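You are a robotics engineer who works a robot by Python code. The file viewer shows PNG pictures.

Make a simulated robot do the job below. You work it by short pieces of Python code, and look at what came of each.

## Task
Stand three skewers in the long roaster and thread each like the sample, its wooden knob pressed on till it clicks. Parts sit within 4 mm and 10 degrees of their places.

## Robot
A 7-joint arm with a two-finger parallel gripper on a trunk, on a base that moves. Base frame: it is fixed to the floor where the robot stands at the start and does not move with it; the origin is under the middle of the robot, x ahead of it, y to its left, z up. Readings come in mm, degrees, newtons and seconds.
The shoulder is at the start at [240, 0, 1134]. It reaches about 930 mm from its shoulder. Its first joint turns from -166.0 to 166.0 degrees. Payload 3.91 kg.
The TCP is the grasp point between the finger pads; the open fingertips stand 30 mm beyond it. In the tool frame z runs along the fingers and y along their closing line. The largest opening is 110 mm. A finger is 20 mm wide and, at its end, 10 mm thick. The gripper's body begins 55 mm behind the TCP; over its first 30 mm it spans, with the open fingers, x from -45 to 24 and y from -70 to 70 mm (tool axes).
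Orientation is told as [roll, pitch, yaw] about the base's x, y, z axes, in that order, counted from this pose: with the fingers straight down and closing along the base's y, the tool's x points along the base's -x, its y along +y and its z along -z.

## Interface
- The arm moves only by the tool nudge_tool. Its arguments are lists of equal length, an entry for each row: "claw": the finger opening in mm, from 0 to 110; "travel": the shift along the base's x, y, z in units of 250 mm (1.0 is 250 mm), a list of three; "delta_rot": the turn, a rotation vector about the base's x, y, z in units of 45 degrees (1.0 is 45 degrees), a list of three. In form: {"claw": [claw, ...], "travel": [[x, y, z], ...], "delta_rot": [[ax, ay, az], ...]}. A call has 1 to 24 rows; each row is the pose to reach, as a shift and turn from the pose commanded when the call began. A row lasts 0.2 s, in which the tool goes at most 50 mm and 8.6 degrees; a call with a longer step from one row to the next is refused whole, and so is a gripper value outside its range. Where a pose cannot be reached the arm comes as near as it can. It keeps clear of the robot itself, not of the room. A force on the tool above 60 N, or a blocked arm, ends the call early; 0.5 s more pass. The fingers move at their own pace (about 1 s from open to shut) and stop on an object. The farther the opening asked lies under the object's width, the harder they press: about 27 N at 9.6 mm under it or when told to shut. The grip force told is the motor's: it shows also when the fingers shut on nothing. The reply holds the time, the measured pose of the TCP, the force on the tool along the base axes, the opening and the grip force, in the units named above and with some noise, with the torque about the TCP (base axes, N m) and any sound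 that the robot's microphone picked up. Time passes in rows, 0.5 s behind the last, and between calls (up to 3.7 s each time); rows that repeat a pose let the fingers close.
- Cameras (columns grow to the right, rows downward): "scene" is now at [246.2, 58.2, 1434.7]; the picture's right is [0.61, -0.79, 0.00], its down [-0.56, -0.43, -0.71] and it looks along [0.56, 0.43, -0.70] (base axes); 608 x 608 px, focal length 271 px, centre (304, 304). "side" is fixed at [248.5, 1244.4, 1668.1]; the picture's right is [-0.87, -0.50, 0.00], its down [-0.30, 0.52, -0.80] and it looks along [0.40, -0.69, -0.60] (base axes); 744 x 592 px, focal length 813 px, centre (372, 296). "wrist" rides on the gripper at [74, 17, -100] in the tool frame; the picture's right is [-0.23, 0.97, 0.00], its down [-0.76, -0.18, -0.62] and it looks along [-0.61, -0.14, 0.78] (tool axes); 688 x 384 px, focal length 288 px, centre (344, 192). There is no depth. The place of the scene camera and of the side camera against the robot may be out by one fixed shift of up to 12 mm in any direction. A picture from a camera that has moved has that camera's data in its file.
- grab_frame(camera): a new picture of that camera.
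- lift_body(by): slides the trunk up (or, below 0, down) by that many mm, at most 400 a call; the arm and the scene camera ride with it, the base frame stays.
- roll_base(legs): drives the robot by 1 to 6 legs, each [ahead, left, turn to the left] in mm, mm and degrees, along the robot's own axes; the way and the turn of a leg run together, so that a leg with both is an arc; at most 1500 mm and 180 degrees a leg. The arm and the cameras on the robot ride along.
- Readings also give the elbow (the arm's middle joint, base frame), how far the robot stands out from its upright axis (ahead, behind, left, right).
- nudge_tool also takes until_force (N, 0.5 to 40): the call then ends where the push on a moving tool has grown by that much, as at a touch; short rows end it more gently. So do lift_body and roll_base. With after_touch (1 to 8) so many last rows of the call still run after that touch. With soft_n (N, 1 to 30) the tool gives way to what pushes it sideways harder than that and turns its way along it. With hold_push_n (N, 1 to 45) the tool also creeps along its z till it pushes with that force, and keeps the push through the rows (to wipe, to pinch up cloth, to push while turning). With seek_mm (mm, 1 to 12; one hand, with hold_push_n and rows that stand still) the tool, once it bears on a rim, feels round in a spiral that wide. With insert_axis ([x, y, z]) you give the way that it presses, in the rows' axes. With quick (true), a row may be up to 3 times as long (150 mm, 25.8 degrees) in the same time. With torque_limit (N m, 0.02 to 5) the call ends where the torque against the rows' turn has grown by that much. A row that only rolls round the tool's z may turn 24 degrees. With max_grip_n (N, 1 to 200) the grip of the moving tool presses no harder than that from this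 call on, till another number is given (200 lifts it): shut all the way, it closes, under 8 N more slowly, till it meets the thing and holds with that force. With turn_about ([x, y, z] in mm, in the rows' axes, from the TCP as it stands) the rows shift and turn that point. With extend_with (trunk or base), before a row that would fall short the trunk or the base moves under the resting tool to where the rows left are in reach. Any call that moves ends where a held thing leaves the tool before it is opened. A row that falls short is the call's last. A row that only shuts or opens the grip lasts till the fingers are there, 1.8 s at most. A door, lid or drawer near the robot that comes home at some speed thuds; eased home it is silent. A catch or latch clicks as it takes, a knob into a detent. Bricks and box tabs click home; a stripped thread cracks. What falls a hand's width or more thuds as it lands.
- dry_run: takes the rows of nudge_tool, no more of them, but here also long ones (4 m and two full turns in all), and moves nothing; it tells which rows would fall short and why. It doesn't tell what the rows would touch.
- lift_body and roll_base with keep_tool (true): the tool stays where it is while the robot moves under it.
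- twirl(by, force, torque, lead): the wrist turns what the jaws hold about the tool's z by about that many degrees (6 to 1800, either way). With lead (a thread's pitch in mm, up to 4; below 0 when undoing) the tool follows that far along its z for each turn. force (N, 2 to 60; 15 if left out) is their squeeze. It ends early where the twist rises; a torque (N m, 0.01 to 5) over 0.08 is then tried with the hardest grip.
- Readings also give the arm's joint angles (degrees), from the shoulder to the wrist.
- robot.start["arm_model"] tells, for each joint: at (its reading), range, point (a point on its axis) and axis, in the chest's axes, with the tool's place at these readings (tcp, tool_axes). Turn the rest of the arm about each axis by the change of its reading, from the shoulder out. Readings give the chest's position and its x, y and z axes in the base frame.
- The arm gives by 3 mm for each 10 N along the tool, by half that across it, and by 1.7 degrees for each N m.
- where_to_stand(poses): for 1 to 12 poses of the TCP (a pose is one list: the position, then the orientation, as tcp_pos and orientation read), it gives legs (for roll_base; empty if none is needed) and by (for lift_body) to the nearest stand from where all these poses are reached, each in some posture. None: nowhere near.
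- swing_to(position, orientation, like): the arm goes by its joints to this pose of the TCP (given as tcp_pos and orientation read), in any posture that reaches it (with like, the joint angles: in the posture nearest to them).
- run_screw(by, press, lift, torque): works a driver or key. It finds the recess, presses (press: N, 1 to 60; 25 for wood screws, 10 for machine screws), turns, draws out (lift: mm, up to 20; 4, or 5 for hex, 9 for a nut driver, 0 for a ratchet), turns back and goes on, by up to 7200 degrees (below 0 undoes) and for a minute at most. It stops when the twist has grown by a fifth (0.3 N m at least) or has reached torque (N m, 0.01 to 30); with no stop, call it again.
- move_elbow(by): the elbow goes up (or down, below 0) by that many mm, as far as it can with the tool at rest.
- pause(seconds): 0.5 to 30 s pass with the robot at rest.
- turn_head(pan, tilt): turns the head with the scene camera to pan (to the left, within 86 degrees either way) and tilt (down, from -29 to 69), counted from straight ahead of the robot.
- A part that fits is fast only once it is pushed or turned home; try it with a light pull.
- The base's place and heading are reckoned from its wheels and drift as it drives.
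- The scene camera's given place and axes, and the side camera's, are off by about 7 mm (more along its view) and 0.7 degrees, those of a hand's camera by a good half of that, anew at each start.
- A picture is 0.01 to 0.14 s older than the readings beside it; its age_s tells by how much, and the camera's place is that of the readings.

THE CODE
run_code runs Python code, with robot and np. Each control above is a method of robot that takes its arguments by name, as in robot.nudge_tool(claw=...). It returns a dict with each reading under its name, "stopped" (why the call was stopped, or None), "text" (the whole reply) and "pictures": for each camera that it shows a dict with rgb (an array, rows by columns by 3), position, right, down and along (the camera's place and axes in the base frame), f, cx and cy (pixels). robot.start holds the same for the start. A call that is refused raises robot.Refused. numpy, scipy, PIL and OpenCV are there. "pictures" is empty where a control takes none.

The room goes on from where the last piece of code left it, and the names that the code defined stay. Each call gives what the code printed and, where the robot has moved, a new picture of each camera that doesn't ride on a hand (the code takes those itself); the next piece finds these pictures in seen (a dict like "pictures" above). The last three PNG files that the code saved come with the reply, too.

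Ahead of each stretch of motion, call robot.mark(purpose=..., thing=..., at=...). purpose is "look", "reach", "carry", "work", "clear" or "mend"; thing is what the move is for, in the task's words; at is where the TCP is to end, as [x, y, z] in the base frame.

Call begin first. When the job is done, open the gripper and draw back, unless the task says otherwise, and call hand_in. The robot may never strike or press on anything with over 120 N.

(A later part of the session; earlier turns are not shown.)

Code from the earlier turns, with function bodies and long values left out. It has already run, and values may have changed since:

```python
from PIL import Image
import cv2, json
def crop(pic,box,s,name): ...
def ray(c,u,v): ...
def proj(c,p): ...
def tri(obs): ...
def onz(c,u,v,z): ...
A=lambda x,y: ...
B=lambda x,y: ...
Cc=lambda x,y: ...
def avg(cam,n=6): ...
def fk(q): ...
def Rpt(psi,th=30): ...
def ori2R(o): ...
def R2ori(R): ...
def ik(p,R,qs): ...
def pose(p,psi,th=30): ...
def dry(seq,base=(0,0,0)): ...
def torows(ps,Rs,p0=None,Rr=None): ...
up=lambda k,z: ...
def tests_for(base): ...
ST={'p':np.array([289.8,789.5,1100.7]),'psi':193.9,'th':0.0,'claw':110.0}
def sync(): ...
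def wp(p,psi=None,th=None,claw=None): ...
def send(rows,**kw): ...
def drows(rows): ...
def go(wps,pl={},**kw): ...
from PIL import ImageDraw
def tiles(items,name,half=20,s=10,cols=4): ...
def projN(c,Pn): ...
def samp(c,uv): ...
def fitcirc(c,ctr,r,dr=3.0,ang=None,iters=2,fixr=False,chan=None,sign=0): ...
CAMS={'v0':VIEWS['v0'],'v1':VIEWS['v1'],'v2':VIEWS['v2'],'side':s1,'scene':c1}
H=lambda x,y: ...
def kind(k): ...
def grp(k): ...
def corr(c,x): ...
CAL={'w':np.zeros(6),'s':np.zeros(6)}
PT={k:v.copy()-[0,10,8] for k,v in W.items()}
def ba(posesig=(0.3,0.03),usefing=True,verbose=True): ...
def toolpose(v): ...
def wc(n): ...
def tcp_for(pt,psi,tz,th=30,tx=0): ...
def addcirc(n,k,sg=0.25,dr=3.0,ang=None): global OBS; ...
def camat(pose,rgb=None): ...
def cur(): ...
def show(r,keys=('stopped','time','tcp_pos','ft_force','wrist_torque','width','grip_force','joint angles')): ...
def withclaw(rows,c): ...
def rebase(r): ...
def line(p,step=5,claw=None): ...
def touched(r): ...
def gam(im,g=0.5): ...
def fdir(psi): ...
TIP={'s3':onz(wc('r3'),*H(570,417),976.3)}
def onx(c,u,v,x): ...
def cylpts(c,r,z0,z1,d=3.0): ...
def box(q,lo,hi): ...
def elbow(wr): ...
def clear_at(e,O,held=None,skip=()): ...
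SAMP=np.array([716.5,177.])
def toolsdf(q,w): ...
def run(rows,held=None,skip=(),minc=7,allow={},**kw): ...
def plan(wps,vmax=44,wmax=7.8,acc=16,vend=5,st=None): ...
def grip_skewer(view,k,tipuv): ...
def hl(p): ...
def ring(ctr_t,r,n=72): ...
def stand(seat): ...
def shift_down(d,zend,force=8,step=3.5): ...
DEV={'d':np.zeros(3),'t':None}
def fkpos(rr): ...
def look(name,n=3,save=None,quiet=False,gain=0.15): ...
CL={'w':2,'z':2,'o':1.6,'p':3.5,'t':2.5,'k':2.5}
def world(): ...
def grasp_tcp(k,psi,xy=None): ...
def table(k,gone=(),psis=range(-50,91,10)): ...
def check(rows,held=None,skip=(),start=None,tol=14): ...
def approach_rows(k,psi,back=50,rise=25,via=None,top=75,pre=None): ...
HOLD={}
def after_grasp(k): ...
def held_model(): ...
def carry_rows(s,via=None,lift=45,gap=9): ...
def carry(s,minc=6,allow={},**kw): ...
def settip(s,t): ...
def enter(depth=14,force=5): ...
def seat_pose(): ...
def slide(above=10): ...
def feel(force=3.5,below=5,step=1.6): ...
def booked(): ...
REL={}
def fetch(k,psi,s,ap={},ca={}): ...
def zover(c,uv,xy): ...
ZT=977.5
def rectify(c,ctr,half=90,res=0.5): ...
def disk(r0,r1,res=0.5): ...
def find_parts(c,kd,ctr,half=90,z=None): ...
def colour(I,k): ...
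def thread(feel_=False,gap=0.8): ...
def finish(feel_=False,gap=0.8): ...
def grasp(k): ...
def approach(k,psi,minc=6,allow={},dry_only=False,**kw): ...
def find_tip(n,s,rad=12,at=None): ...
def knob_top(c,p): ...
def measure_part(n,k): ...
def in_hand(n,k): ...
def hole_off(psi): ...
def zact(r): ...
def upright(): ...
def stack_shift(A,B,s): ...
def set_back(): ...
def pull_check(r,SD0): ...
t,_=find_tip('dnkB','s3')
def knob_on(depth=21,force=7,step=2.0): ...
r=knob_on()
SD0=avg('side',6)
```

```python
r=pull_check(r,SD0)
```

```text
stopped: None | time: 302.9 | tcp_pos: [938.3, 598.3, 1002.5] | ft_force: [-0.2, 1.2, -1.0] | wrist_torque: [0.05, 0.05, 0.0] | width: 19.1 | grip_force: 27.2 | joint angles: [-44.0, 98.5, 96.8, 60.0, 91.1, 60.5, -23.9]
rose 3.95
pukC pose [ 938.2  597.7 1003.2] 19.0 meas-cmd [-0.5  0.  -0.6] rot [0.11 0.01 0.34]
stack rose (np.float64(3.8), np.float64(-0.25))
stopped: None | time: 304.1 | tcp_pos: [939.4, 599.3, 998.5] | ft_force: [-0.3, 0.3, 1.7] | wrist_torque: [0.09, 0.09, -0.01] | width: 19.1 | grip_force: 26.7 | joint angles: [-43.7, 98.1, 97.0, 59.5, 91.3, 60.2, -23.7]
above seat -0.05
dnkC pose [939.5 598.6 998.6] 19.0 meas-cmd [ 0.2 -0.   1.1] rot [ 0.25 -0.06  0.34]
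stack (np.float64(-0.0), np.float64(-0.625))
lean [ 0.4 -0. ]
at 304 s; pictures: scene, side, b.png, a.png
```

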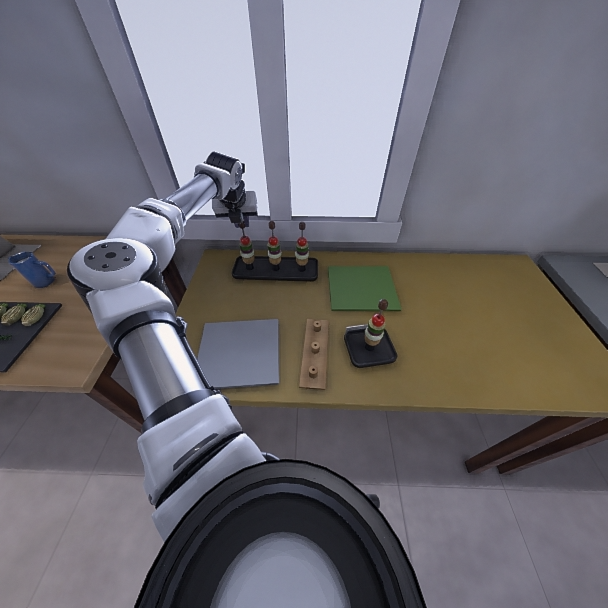

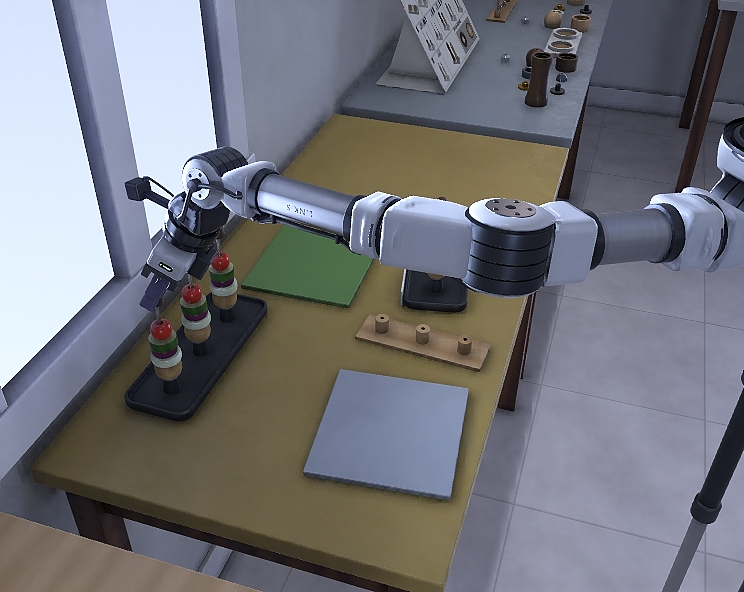

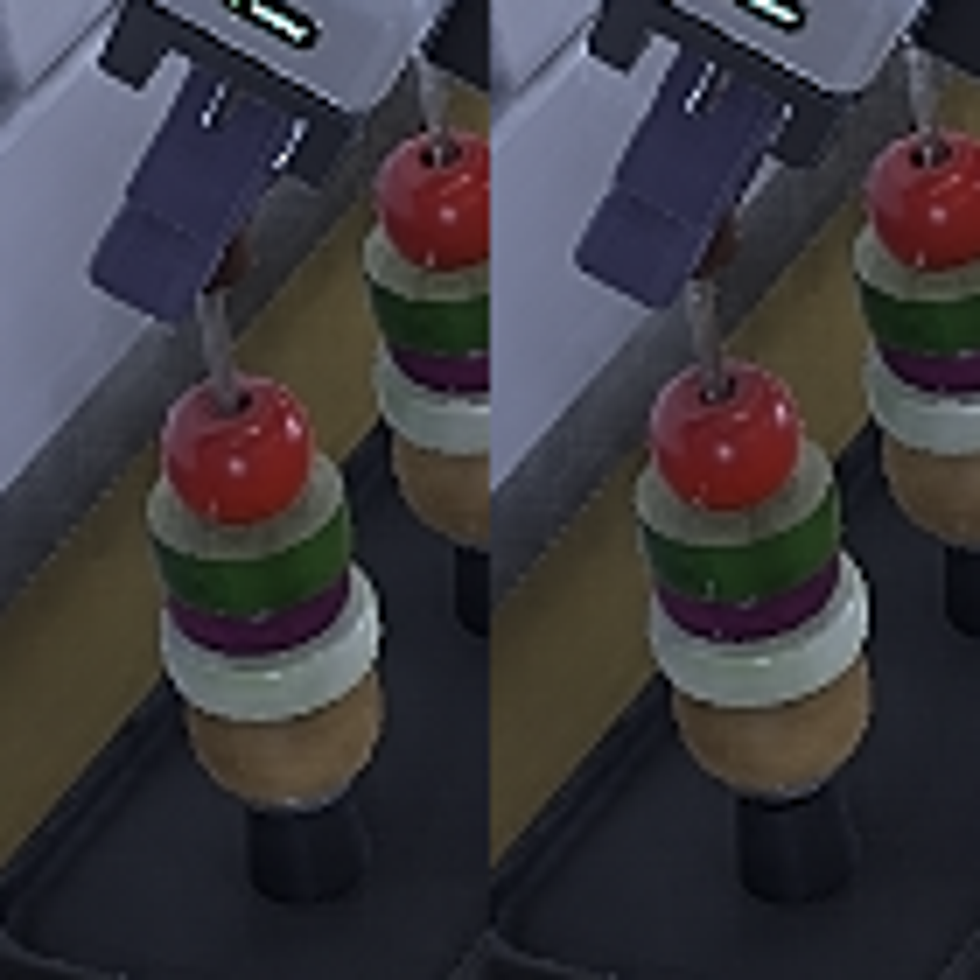

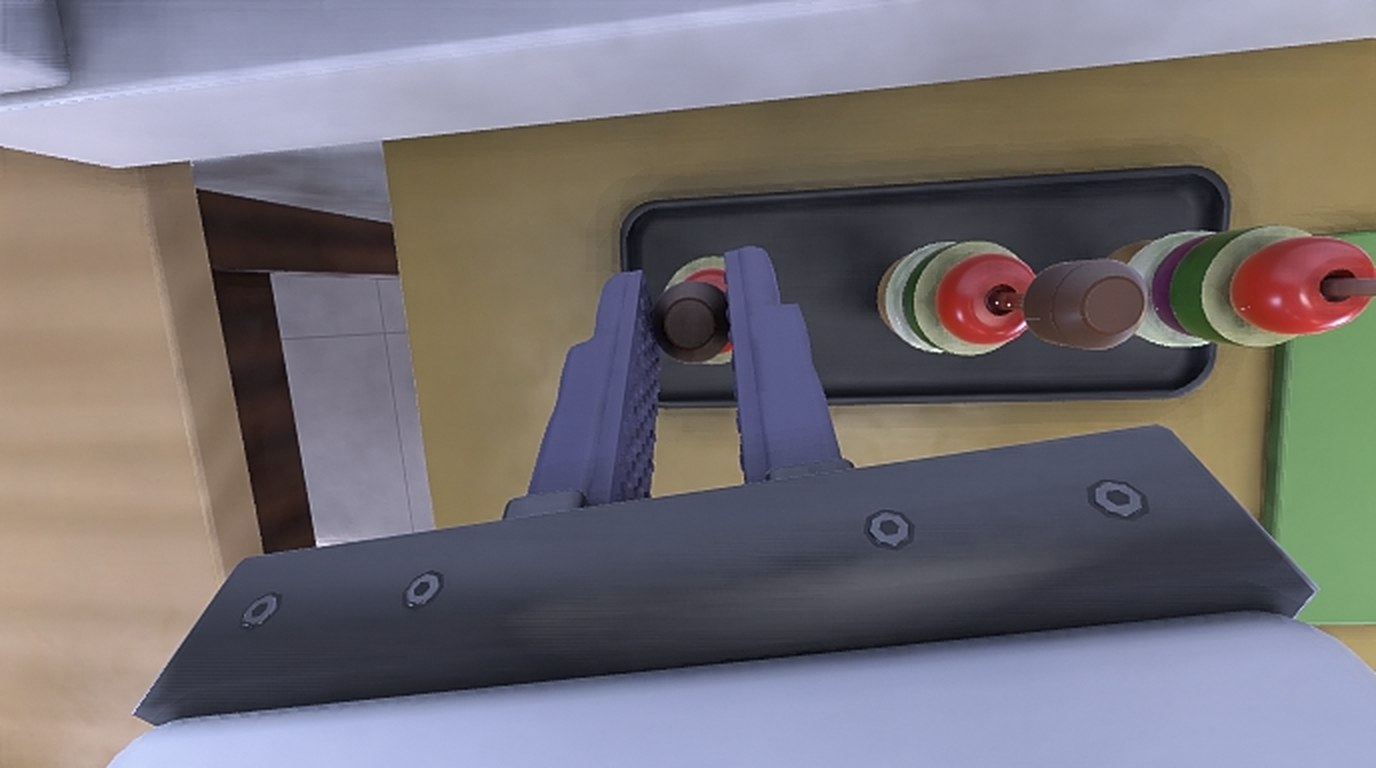

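```python
booked();st0=dict(ST);e=cur();e[5]=36;ST['claw']=36
p0=ST['p'].copy();fin=np.array([845.,505.,1085.])
rows=plan([wp(p0-22*fdir(19)+[0,0,14]),wp(p0-45*fdir(19)+[0,-6,40],claw=36),wp(fin,14,claw=70)])
w=check(rows);d=drows(rows);ST.update(st0);print(len(rows),d[:100],{f'{a}-{b}':v for (a,b),v in w.items()})
assert d.startswith('every') and all(v[0]>4 for v in w.values())
robot.mark(purpose='clear',thing='wooden knob',at=fin.round().tolist())
r=send([e]);REL.clear();show(r);assert r['width']>33
r=send(rows);show(r);c=look('end',save='a.png');SDE=avg('side',8);crop(SDE,(120,190,300,420),5,'b.png')
```

```text
7 every row is in reach {'finger-knobs3': (8.1, np.float64(1.0))}
stopped: None | time: 304.9 | tcp_pos: [938.9, 599.6, 996.5] | ft_force: [-0.1, 0.9, -0.5] | wrist_torque: [-0.01, 0.01, -0.01] | width: 35.9 | grip_force: 0.0 | joint angles: [-43.7, 98.1, 97.1, 59.6, 91.3, 60.1, -23.8]
  >> ['mean force: [-0.29, 0.33, 0.83]']
stopped: None | time: 306.8 | tcp_pos: [845.3, 507.1, 1083.1] | ft_force: [-0.1, 0.2, -0.3] | wrist_torque: [-0.01, 0.0, -0.01] | width: 70.3 | grip_force: 0.1 | joint angles: [-58.8, 109.3, 90.0, 92.2, 88.6, 64.6, -38.0]
end pose [ 845.8  506.1 1083.7] 14.0 meas-cmd [ 0.9  1.2 -1.5] rot [-0.05 -0.21  0.47]
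at 307 s; pictures: scene, side, a.png, b.png
```

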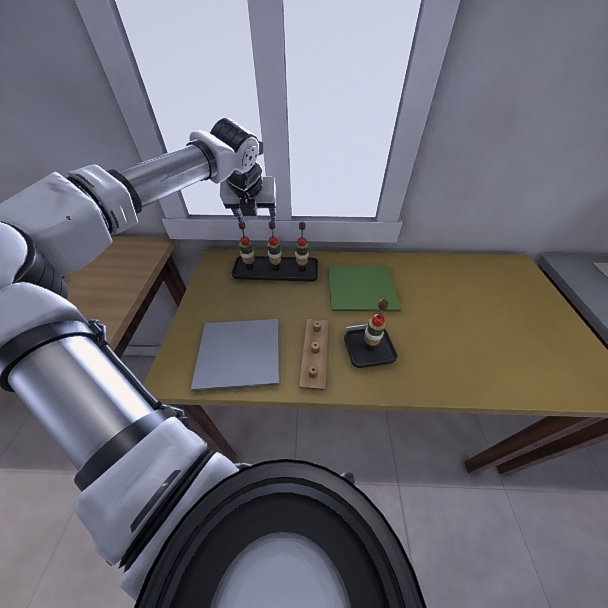

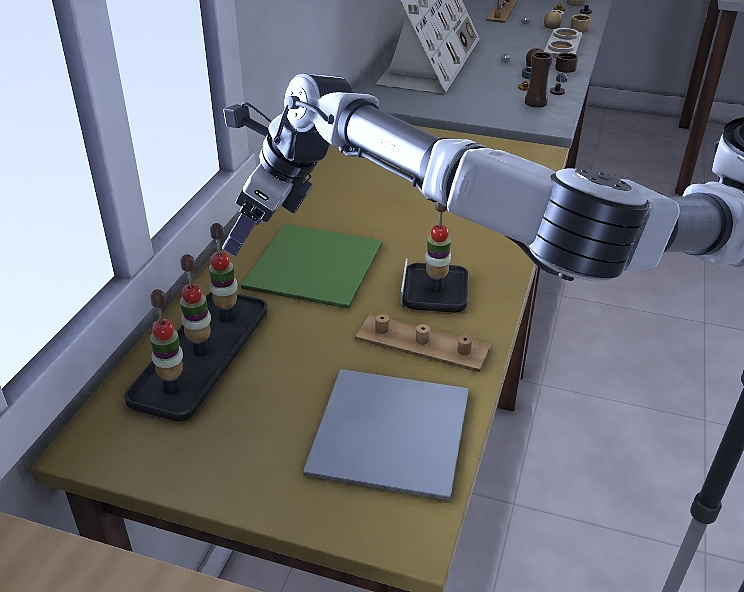

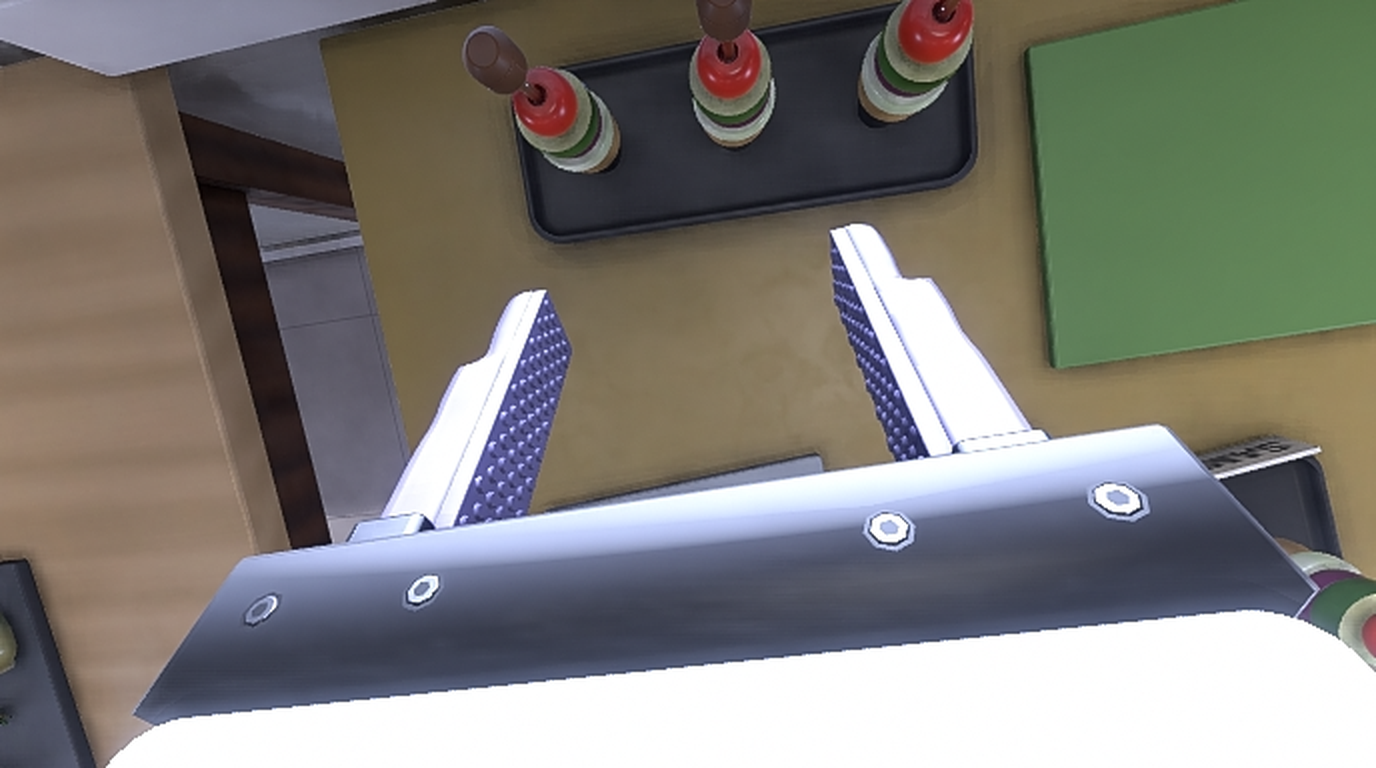

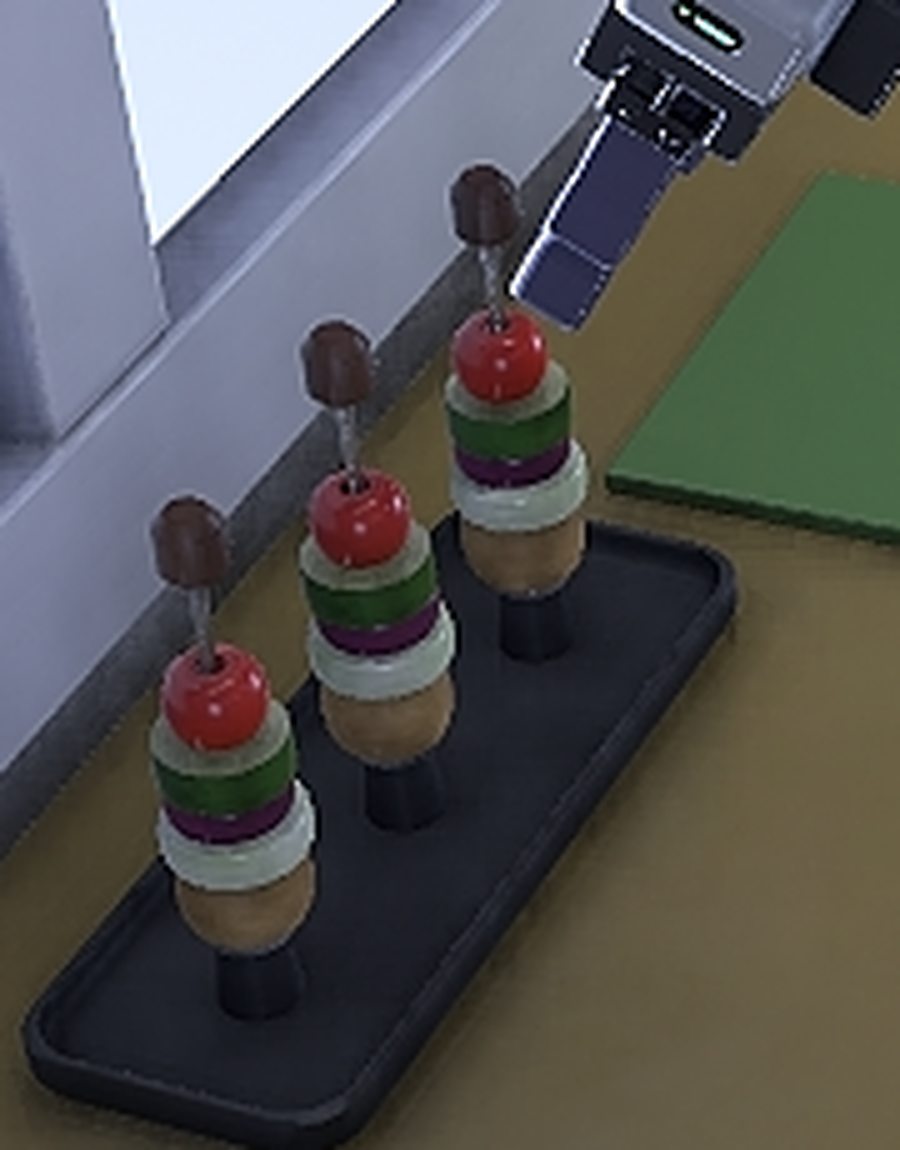

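```python
def elev(cam,xy,res=0.25):
    v=np.array(cam['position'][:2])-xy;v/=np.linalg.norm(v);l=np.array([-v[1],v[0]])
    a=np.arange(-35,35,res);z=np.arange(1005,800,-res);A,Z=np.meshgrid(a,z)
    P=np.stack([xy[0]+A*l[0],xy[1]+A*l[1],Z],-1);uv=projN(cam,P)
    im=Image.fromarray(cv2.remap(gam(cam['rgb'],.75),(uv[...,0]-.5).astype(np.float32),(uv[...,1]-.5).astype(np.float32),cv2.INTER_CUBIC));d=ImageDraw.Draw(im)
    for h in range(820,1001,20): y=(1005-h)/res;d.line((0,y,25,y),fill=(255,255,0));d.text((2,y-11),str(h),fill=(255,255,0))
    d.line((35/res,0,35/res,40),fill=(0,255,0));return np.array(im)
cs=corr(SDE,CAL['s'])
ims=[elev(cs,PT['R'+s][:2]) for s in ('s3','s2','s1')]+[elev(cs,np.array(SAMP[:2],float)),elev(corr(CAMS['side'],CAL['s']),np.array(SAMP[:2],float))]
Image.fromarray(np.hstack(ims)).save('a.png')
sc=avg('scene',8);crop(sc,(180,200,420,400),5,'b.png')
c=wc('end');q=knob_top(c,np.r_[PT['Rs3'][:2],986.5]);print('left knob off its socket axis',(q[0]-PT['Rs3'])[:2].round(1),q[1:3])
for n,s in (('dnkC','s2'),('dnkB','s1')):
    q=knob_top(wc(n),np.r_[PT['R'+s][:2],986.5]);print(s,'knob off axis',(q[0]-PT['R'+s])[:2].round(1),q[1:3])
```

```text
left knob off its socket axis [-3.3 -1.1] (np.float64(5.390458137947648), 0.1116600514273065)
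s2 knob off axis [ 0.9 -1.9] (np.float64(5.564396155030774), 0.05046855351772006)
s1 knob off axis [ 0.2 -1.9] (np.float64(5.521374910674685), 0.03291221588132043)
at 307 s; pictures: a.png, b.png
```

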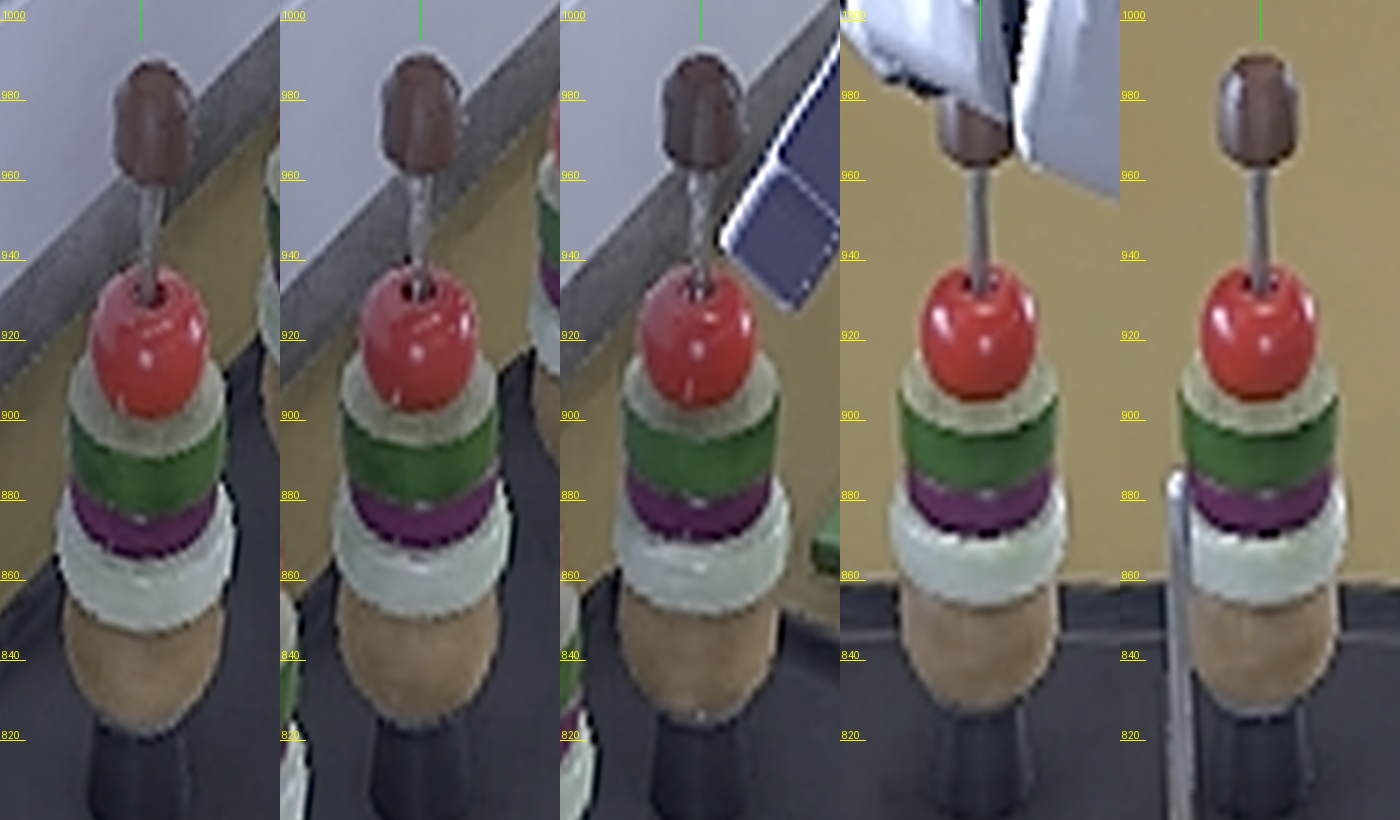

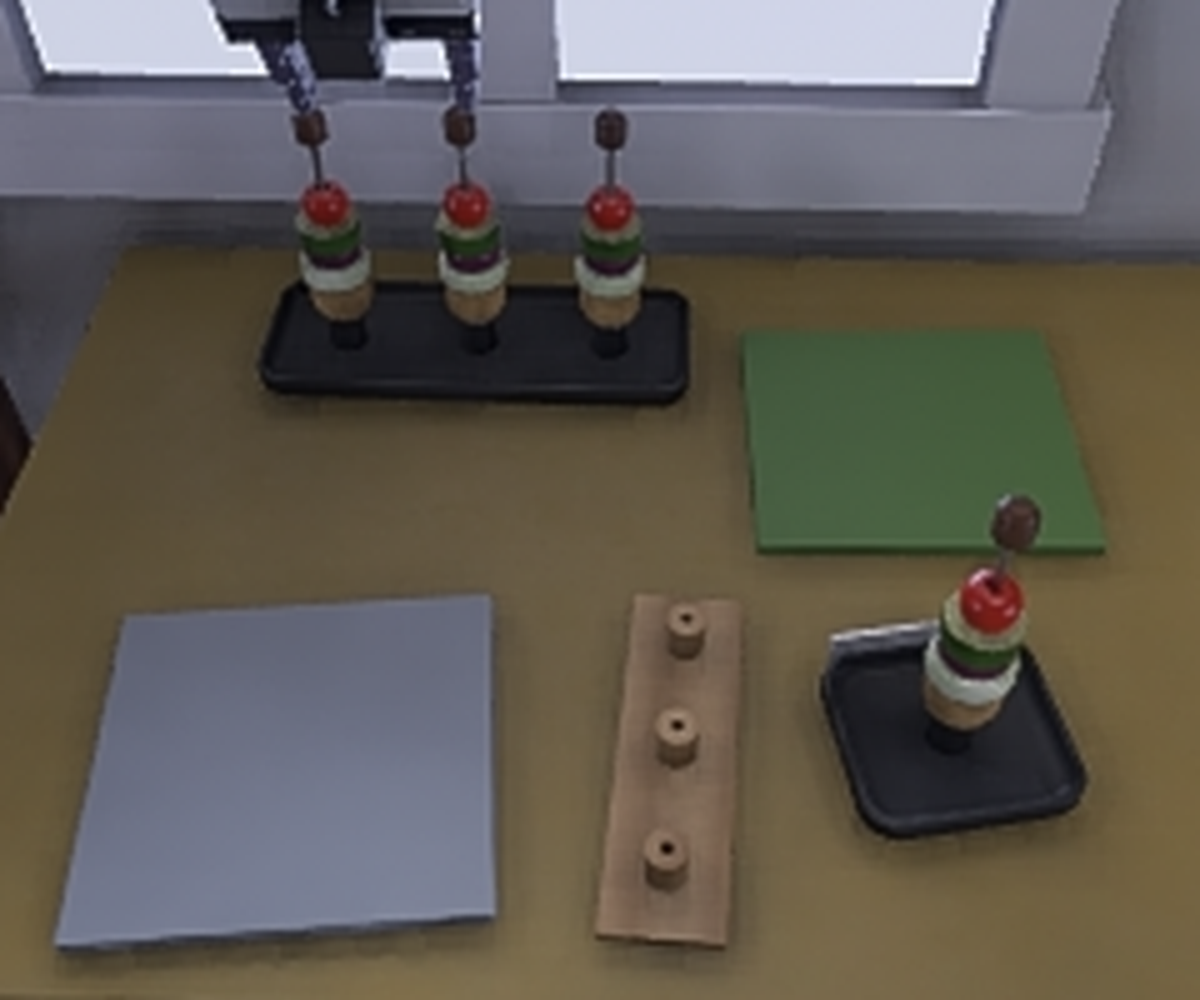

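Request:
hand_in()

```text
Handed in.
```

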